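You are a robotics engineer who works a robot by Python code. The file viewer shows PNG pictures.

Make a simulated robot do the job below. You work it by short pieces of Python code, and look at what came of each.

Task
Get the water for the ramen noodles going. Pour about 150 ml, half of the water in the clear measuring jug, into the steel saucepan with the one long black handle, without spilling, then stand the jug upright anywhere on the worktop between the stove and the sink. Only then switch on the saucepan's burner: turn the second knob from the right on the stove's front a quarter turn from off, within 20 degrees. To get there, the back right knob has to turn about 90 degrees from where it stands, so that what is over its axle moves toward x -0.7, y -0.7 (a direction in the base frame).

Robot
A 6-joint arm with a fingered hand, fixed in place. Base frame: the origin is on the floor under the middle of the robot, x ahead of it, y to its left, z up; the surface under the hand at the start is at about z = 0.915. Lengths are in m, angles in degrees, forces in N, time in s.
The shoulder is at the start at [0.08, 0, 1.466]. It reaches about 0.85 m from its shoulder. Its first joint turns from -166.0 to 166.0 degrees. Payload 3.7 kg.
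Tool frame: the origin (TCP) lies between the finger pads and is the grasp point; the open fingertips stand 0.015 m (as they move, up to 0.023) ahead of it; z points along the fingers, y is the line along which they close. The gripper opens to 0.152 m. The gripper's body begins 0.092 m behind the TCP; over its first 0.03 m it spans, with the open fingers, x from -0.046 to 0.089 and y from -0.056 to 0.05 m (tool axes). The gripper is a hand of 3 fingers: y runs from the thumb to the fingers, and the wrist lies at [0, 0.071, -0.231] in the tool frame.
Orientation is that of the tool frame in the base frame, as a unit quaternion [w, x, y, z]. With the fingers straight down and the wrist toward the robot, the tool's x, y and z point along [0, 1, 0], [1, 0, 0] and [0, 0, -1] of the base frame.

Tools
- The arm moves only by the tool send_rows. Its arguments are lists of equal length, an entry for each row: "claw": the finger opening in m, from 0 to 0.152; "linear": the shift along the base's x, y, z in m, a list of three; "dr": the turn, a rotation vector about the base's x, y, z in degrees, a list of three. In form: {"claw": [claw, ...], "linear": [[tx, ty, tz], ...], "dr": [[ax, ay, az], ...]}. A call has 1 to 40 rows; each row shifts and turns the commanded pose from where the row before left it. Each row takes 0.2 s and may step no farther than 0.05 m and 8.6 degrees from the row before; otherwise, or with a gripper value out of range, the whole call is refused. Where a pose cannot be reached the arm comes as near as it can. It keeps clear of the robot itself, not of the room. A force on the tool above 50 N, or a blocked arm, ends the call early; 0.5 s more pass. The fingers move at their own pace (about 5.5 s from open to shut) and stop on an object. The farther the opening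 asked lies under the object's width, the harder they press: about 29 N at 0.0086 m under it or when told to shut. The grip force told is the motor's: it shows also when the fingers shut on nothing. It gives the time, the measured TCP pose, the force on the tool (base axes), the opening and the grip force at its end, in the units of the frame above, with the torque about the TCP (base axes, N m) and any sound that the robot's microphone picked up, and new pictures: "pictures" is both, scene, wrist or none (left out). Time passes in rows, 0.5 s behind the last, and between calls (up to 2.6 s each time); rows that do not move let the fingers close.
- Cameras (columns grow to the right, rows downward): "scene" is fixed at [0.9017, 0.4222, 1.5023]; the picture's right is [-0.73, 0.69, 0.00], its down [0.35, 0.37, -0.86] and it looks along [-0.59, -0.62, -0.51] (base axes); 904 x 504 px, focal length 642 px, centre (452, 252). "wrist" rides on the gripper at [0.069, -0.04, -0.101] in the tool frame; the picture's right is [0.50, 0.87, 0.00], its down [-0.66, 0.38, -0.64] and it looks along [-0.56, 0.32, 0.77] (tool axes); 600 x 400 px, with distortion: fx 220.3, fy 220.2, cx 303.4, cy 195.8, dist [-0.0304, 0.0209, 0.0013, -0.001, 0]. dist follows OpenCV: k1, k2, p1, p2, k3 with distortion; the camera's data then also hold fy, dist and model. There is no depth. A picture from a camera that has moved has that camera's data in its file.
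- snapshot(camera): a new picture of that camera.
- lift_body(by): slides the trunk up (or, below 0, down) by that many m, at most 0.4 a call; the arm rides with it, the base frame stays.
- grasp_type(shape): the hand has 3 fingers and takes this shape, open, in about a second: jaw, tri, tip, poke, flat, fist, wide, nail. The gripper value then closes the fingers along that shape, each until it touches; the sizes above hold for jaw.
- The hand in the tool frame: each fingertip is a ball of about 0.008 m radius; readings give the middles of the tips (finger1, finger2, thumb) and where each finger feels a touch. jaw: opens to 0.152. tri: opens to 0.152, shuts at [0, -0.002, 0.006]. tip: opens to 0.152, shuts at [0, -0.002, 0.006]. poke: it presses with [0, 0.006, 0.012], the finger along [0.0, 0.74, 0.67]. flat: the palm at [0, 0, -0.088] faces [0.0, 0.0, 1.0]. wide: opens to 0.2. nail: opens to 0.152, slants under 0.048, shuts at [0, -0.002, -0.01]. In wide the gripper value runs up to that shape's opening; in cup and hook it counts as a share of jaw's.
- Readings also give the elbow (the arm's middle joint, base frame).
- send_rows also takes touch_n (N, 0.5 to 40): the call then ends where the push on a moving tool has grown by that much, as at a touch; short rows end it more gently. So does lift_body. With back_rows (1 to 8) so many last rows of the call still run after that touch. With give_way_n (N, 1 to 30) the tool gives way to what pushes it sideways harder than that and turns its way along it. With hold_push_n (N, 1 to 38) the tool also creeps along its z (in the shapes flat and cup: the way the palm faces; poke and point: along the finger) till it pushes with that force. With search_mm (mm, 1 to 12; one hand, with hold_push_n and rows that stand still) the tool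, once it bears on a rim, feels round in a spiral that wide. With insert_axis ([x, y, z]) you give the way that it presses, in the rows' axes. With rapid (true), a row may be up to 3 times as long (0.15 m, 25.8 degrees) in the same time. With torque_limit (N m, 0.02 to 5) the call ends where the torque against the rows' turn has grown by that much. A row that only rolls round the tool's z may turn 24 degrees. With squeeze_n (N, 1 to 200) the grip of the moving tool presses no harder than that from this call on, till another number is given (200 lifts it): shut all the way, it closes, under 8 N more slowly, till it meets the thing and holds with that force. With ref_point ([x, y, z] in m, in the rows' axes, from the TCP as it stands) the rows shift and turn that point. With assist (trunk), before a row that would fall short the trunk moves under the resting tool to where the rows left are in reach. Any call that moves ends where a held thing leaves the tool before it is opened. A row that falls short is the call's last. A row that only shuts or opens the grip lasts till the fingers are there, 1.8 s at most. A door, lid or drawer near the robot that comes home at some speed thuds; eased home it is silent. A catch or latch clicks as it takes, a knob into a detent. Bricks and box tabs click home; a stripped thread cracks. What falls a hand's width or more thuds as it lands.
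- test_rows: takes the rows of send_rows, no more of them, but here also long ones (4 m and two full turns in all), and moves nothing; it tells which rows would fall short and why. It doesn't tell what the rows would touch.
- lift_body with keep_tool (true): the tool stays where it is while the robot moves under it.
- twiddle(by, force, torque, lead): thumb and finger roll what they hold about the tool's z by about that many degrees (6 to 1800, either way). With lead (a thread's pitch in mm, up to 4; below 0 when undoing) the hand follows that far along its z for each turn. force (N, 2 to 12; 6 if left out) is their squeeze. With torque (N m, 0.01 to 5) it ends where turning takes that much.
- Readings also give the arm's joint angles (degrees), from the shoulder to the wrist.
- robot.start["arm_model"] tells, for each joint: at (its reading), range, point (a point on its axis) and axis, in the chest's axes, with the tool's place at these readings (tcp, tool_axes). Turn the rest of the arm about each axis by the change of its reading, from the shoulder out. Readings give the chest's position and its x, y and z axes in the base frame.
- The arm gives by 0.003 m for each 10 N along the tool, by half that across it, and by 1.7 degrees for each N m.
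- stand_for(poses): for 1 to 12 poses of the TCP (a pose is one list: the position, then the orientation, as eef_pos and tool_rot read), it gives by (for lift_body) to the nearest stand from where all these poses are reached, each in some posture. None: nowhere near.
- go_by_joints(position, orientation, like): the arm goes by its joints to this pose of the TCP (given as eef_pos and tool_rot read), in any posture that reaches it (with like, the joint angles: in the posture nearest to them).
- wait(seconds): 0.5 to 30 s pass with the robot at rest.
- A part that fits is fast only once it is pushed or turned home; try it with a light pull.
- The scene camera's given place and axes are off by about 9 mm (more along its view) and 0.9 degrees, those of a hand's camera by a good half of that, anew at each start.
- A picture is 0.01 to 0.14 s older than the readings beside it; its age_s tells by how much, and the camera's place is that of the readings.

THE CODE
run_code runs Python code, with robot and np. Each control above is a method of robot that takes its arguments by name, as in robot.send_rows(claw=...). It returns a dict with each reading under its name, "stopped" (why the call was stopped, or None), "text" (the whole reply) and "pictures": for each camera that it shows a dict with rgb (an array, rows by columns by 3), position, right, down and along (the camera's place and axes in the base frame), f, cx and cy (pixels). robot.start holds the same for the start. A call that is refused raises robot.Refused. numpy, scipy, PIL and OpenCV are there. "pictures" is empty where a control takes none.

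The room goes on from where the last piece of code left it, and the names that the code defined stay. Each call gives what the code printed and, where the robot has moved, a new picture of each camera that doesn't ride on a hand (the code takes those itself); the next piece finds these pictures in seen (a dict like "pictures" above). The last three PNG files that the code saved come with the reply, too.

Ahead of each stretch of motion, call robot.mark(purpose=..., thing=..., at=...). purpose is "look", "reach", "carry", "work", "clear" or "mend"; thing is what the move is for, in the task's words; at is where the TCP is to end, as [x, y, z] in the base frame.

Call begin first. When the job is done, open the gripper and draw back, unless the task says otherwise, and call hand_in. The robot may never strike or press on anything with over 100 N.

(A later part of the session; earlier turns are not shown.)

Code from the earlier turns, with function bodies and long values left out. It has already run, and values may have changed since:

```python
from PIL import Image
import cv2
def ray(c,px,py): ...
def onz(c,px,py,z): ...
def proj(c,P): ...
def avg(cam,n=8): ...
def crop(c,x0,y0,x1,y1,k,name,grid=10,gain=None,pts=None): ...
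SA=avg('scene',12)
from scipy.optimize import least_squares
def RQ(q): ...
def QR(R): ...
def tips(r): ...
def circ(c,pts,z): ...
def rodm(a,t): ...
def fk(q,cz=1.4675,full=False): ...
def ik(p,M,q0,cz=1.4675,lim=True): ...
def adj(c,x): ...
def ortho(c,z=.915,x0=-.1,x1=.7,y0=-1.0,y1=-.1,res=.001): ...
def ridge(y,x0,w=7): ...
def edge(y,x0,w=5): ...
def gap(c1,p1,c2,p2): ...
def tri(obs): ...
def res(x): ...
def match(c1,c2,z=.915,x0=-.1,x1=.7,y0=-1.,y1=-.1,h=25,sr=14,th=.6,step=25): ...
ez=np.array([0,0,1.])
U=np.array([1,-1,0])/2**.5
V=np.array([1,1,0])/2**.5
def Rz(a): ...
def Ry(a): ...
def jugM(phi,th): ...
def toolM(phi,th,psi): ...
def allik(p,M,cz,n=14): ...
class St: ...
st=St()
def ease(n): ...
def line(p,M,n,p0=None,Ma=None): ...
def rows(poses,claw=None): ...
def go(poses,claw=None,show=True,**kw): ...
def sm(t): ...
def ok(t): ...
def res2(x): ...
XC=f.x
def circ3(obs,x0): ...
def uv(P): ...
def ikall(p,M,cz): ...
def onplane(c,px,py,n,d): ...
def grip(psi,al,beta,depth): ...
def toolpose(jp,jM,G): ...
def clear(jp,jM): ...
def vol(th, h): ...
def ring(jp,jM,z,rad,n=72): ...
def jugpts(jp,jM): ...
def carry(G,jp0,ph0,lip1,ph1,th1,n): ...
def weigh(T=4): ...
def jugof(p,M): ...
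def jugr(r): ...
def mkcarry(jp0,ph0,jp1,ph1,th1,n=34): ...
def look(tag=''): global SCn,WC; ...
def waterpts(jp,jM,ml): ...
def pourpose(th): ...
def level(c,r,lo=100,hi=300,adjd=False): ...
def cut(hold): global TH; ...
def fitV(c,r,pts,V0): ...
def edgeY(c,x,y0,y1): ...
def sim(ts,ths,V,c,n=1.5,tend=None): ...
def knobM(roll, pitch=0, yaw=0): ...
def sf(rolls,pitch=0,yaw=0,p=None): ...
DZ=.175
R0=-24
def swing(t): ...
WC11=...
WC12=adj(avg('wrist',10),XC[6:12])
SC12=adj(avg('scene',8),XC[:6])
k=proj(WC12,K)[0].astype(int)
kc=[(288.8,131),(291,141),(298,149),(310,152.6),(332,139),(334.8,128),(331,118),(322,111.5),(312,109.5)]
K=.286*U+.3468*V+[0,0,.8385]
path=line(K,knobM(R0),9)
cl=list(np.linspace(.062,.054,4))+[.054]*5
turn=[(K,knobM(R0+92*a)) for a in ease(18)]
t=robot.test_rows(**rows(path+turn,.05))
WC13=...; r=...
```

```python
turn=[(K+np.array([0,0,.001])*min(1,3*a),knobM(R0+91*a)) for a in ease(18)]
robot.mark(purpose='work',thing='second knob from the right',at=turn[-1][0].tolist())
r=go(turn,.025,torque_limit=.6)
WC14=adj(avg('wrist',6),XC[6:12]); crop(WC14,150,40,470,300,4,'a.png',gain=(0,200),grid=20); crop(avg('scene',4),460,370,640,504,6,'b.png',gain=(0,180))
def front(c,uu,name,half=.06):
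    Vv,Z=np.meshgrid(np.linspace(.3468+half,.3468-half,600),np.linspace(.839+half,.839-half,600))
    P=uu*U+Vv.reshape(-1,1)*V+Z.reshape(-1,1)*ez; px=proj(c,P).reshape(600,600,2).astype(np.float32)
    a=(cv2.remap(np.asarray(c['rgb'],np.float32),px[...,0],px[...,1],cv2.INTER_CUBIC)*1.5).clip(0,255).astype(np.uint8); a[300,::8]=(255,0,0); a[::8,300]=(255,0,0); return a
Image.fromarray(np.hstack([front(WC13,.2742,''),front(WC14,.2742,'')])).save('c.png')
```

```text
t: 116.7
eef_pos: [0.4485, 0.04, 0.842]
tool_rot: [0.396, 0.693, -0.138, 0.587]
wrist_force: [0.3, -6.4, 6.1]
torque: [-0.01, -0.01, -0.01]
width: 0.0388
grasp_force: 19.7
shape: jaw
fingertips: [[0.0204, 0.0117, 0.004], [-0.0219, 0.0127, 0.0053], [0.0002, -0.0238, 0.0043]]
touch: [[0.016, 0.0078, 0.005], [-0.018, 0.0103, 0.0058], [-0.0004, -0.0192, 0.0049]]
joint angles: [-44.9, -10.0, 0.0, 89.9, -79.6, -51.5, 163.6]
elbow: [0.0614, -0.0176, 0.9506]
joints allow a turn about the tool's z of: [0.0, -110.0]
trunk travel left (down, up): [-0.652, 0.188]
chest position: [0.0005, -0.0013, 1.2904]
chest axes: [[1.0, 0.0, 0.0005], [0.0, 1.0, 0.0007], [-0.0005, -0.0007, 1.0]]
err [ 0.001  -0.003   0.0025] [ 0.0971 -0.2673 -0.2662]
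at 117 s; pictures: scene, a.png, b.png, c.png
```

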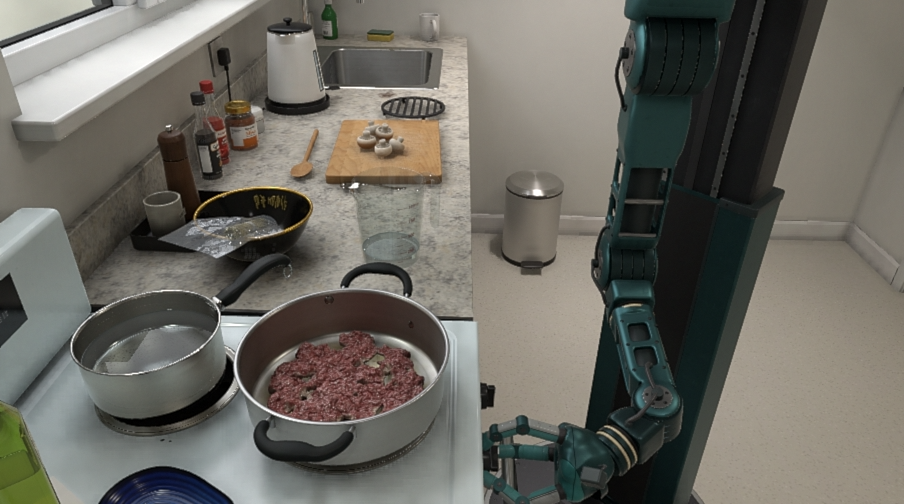

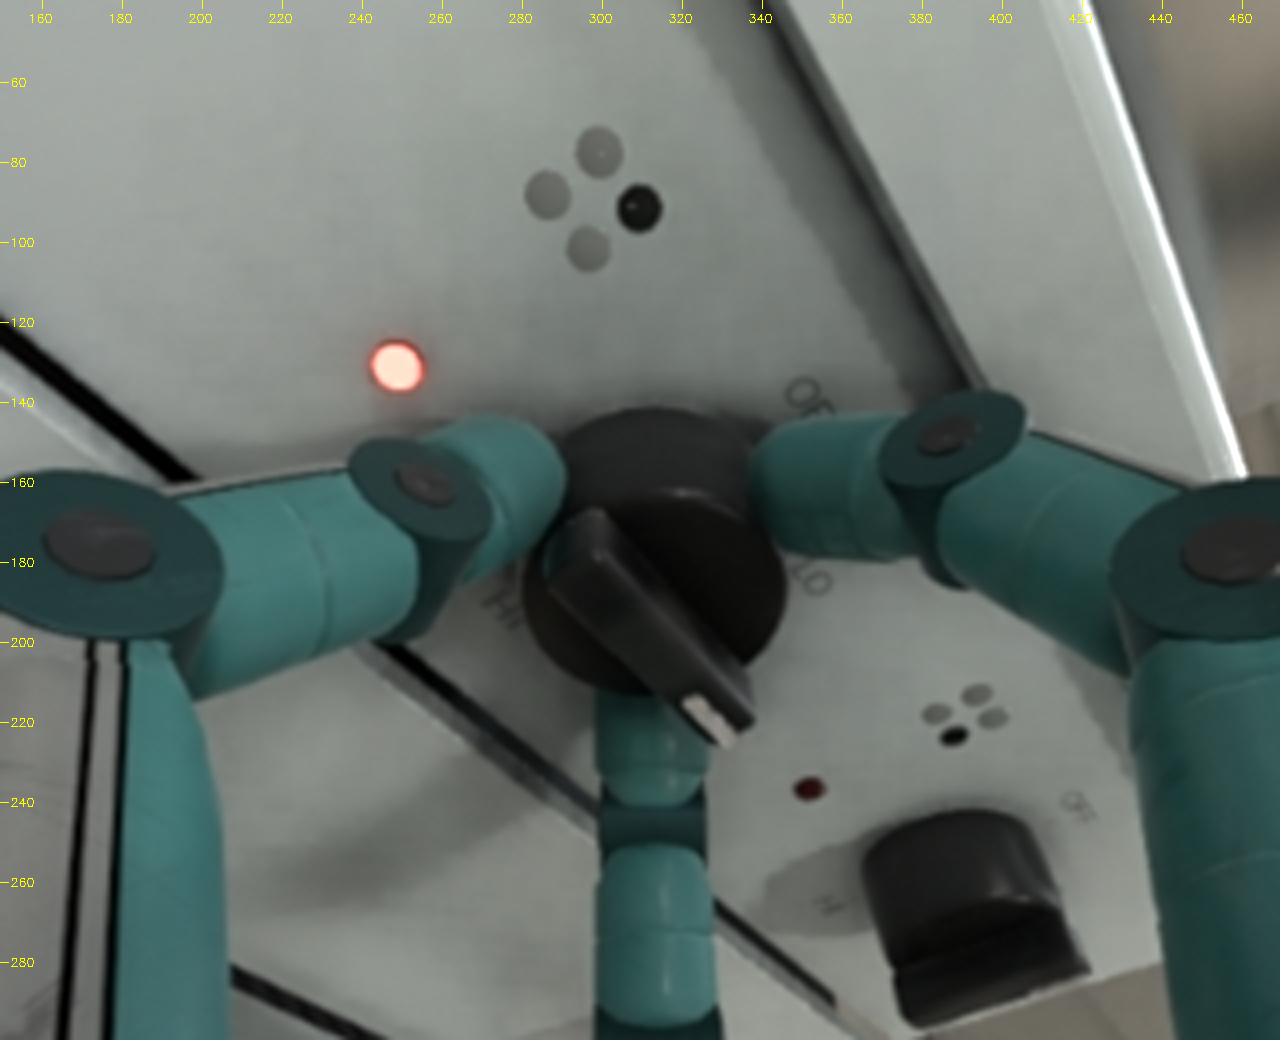

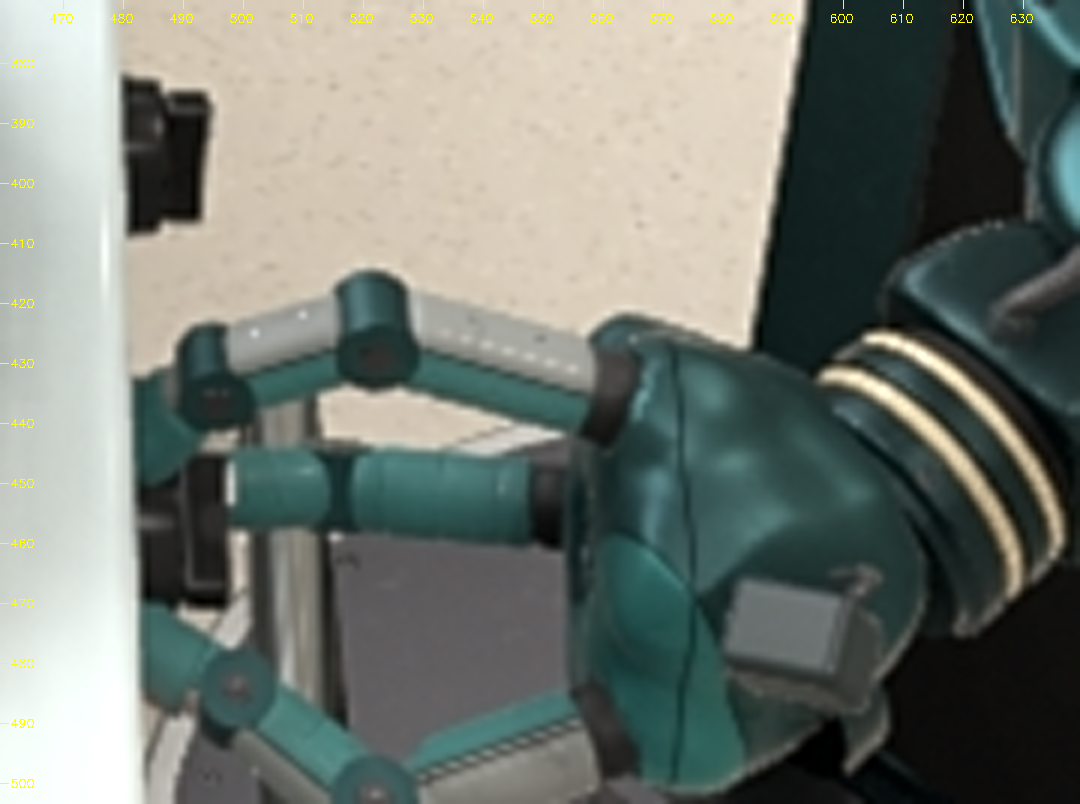

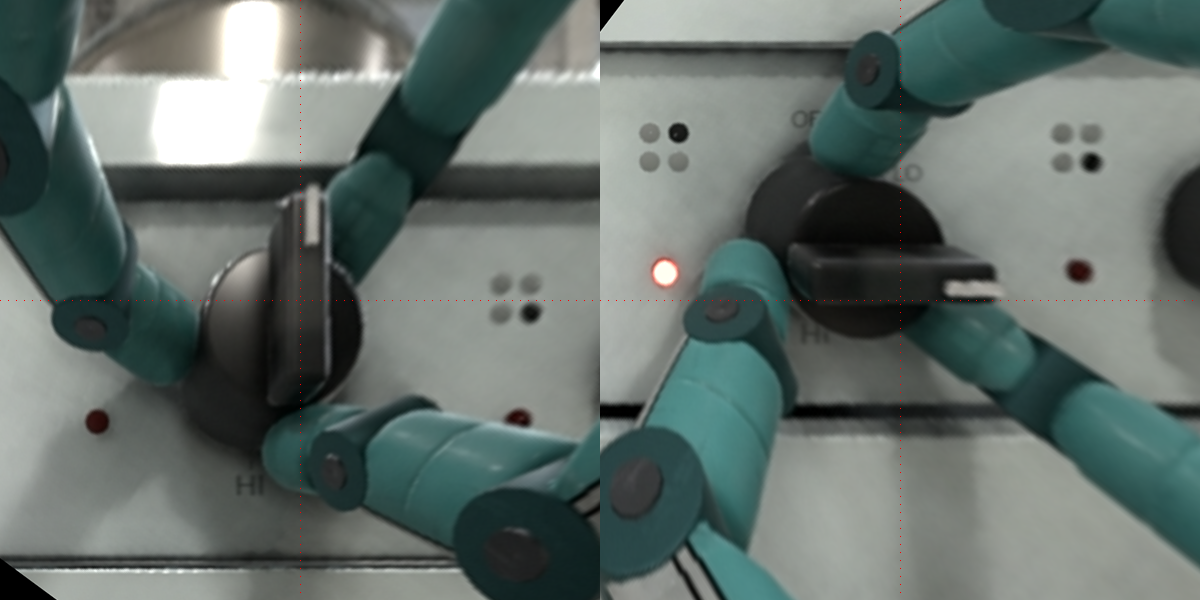

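```python
p0=st.p+np.array([0,0,.002])-.0015*V
path=[(p0,st.M)]*4+line(p0-.11*U+[0,0,.01],knobM(62),12,p0=p0)
cl=[.062]*10+list(np.linspace(.068,.1,6))
t=robot.test_rows(**rows(path,cl)); print(t['text'])
if ok(t):
    robot.mark(purpose='clear',thing='second knob from the right',at=path[-1][0].tolist())
    r=go(path,cl)
    WC15=adj(avg('wrist',6),XC[6:12]); Image.fromarray(front(WC15,.2742,'',.15)).resize((1000,1000)).save('a.png')
    SE=avg('scene',12); crop(SE,0,0,904,504,2,'b.png',grid=0)
    A=SA['rgb']; B=SE['rgb']*np.median(A[:,:470]/(SE['rgb'][:,:470]+1e-3)); Image.fromarray((np.abs(A-B)*5).clip(0,255).astype(np.uint8)).resize((1808,1008)).save('c.png')
```

```text
every row is in reach
fingertips at the last pose, as now bent (base frame): [[0.371, 0.116, 0.874], [0.358, 0.101, 0.838], [0.387, 0.132, 0.84]]
t: 120.3
eef_pos: [0.3684, 0.1194, 0.8504]
tool_rot: [0.419, 0.7, -0.106, 0.569]
wrist_force: [0.7, 0.1, -0.9]
torque: [0.0, 0.03, -0.05]
width: 0.0989
grasp_force: 0.0
shape: jaw
fingertips: [[0.0503, 0.0291, 0.0061], [-0.0497, 0.0292, 0.0069], [0.0001, -0.0579, 0.0058]]
joint angles: [-71.2, -6.6, 0.0, 90.2, -73.5, -78.1, 161.2]
elbow: [0.077, -0.0027, 0.9488]
joints allow a turn about the tool's z of: [10.0, -70.0]
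trunk travel left (down, up): [-0.652, 0.188]
chest position: [0.0002, -0.0008, 1.2918]
chest axes: [[1.0, 0.0, 0.0], [0.0, 1.0, -0.0001], [0.0, 0.0001, 1.0]]
err [-0.0002 -0.0003 -0.0011] [ 0.2498 -0.0947  0.0218]
at 120 s; pictures: scene, a.png, b.png, c.png
```

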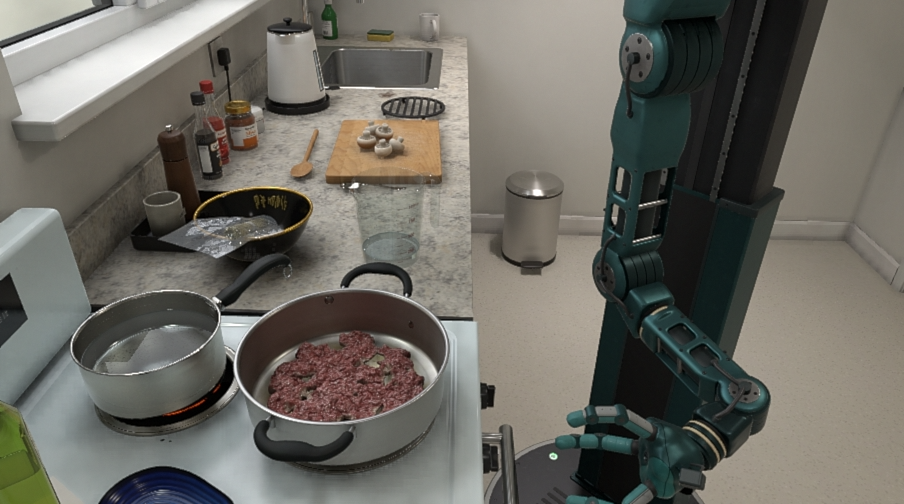

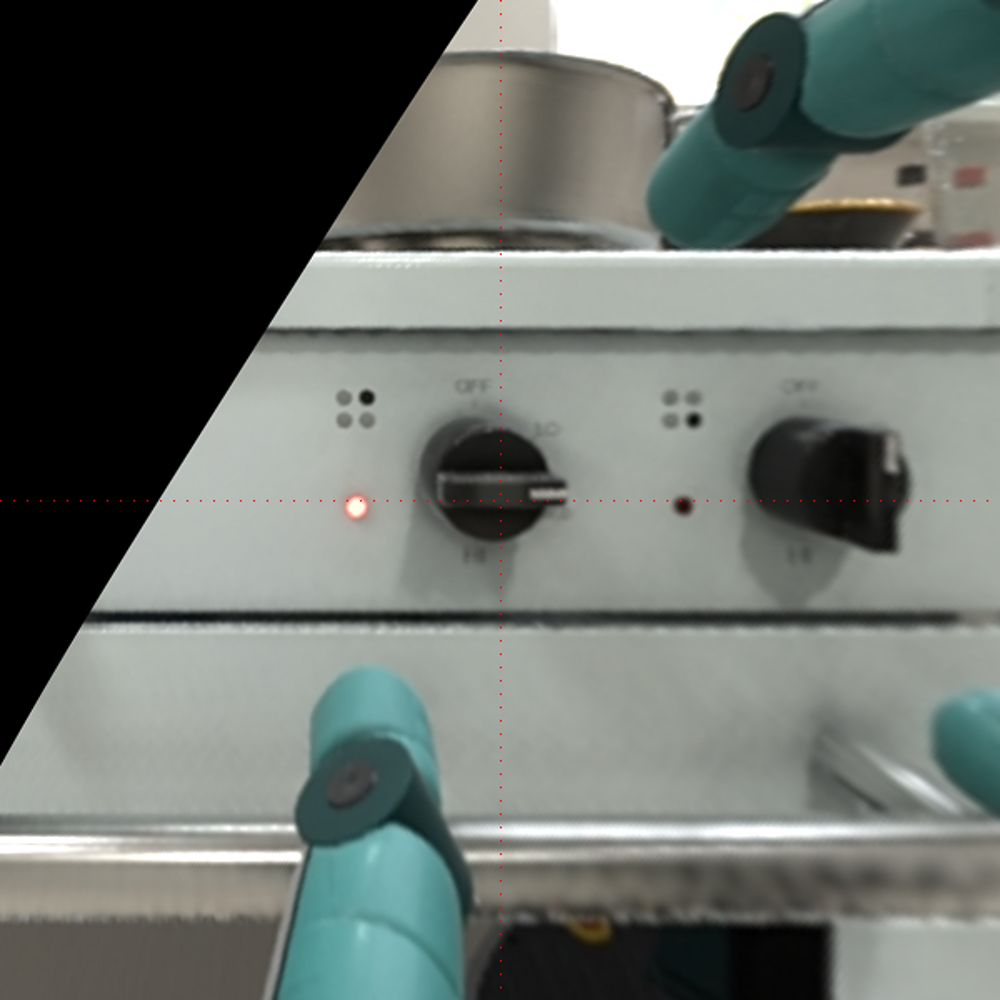

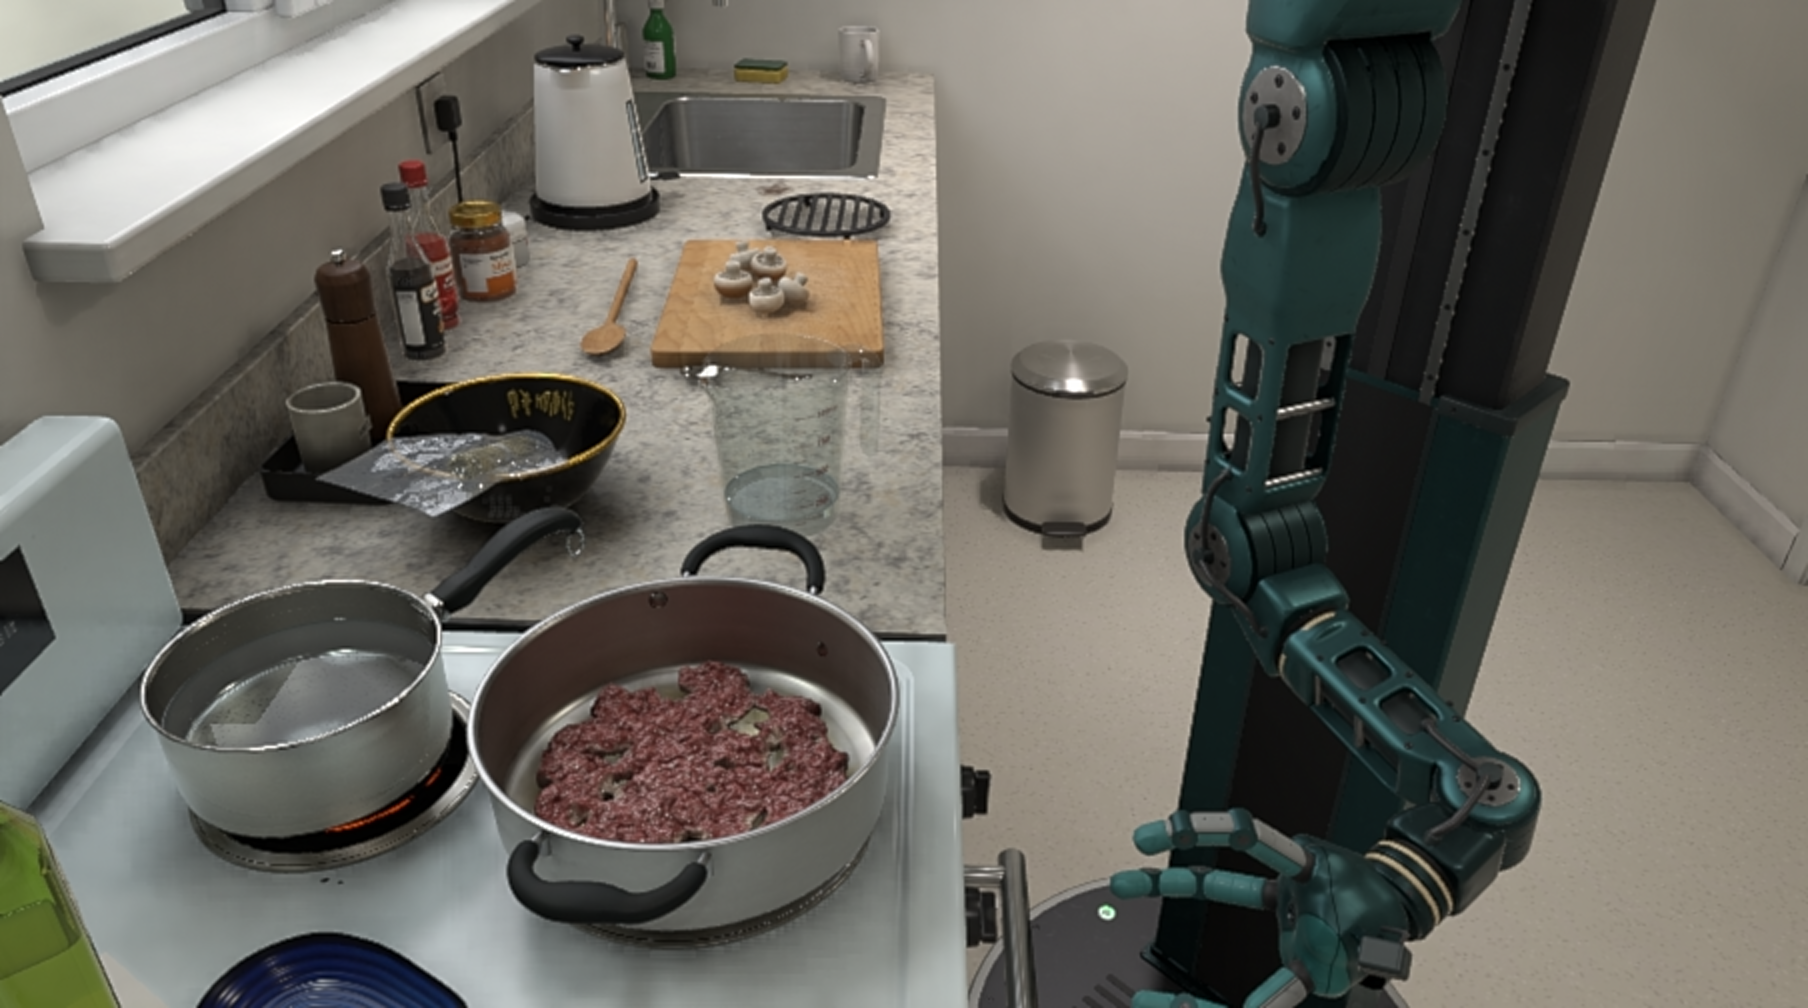

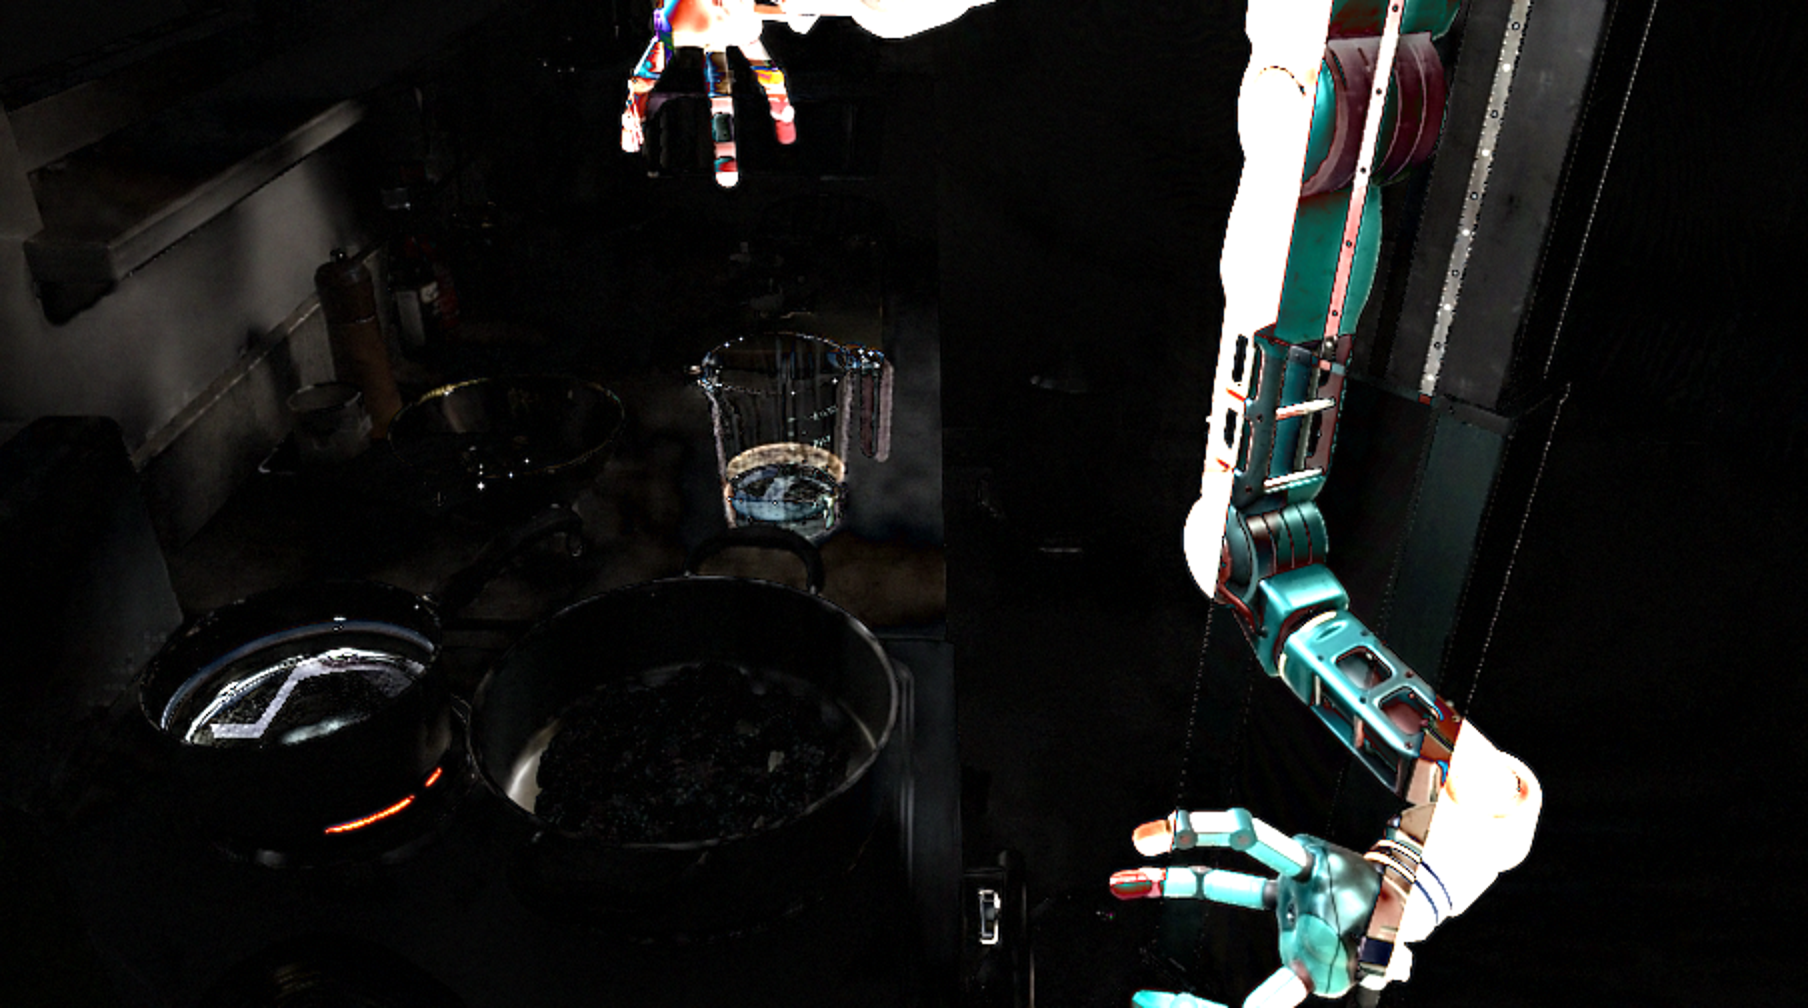

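Request:
hand_in()

```text
Handed in.
```

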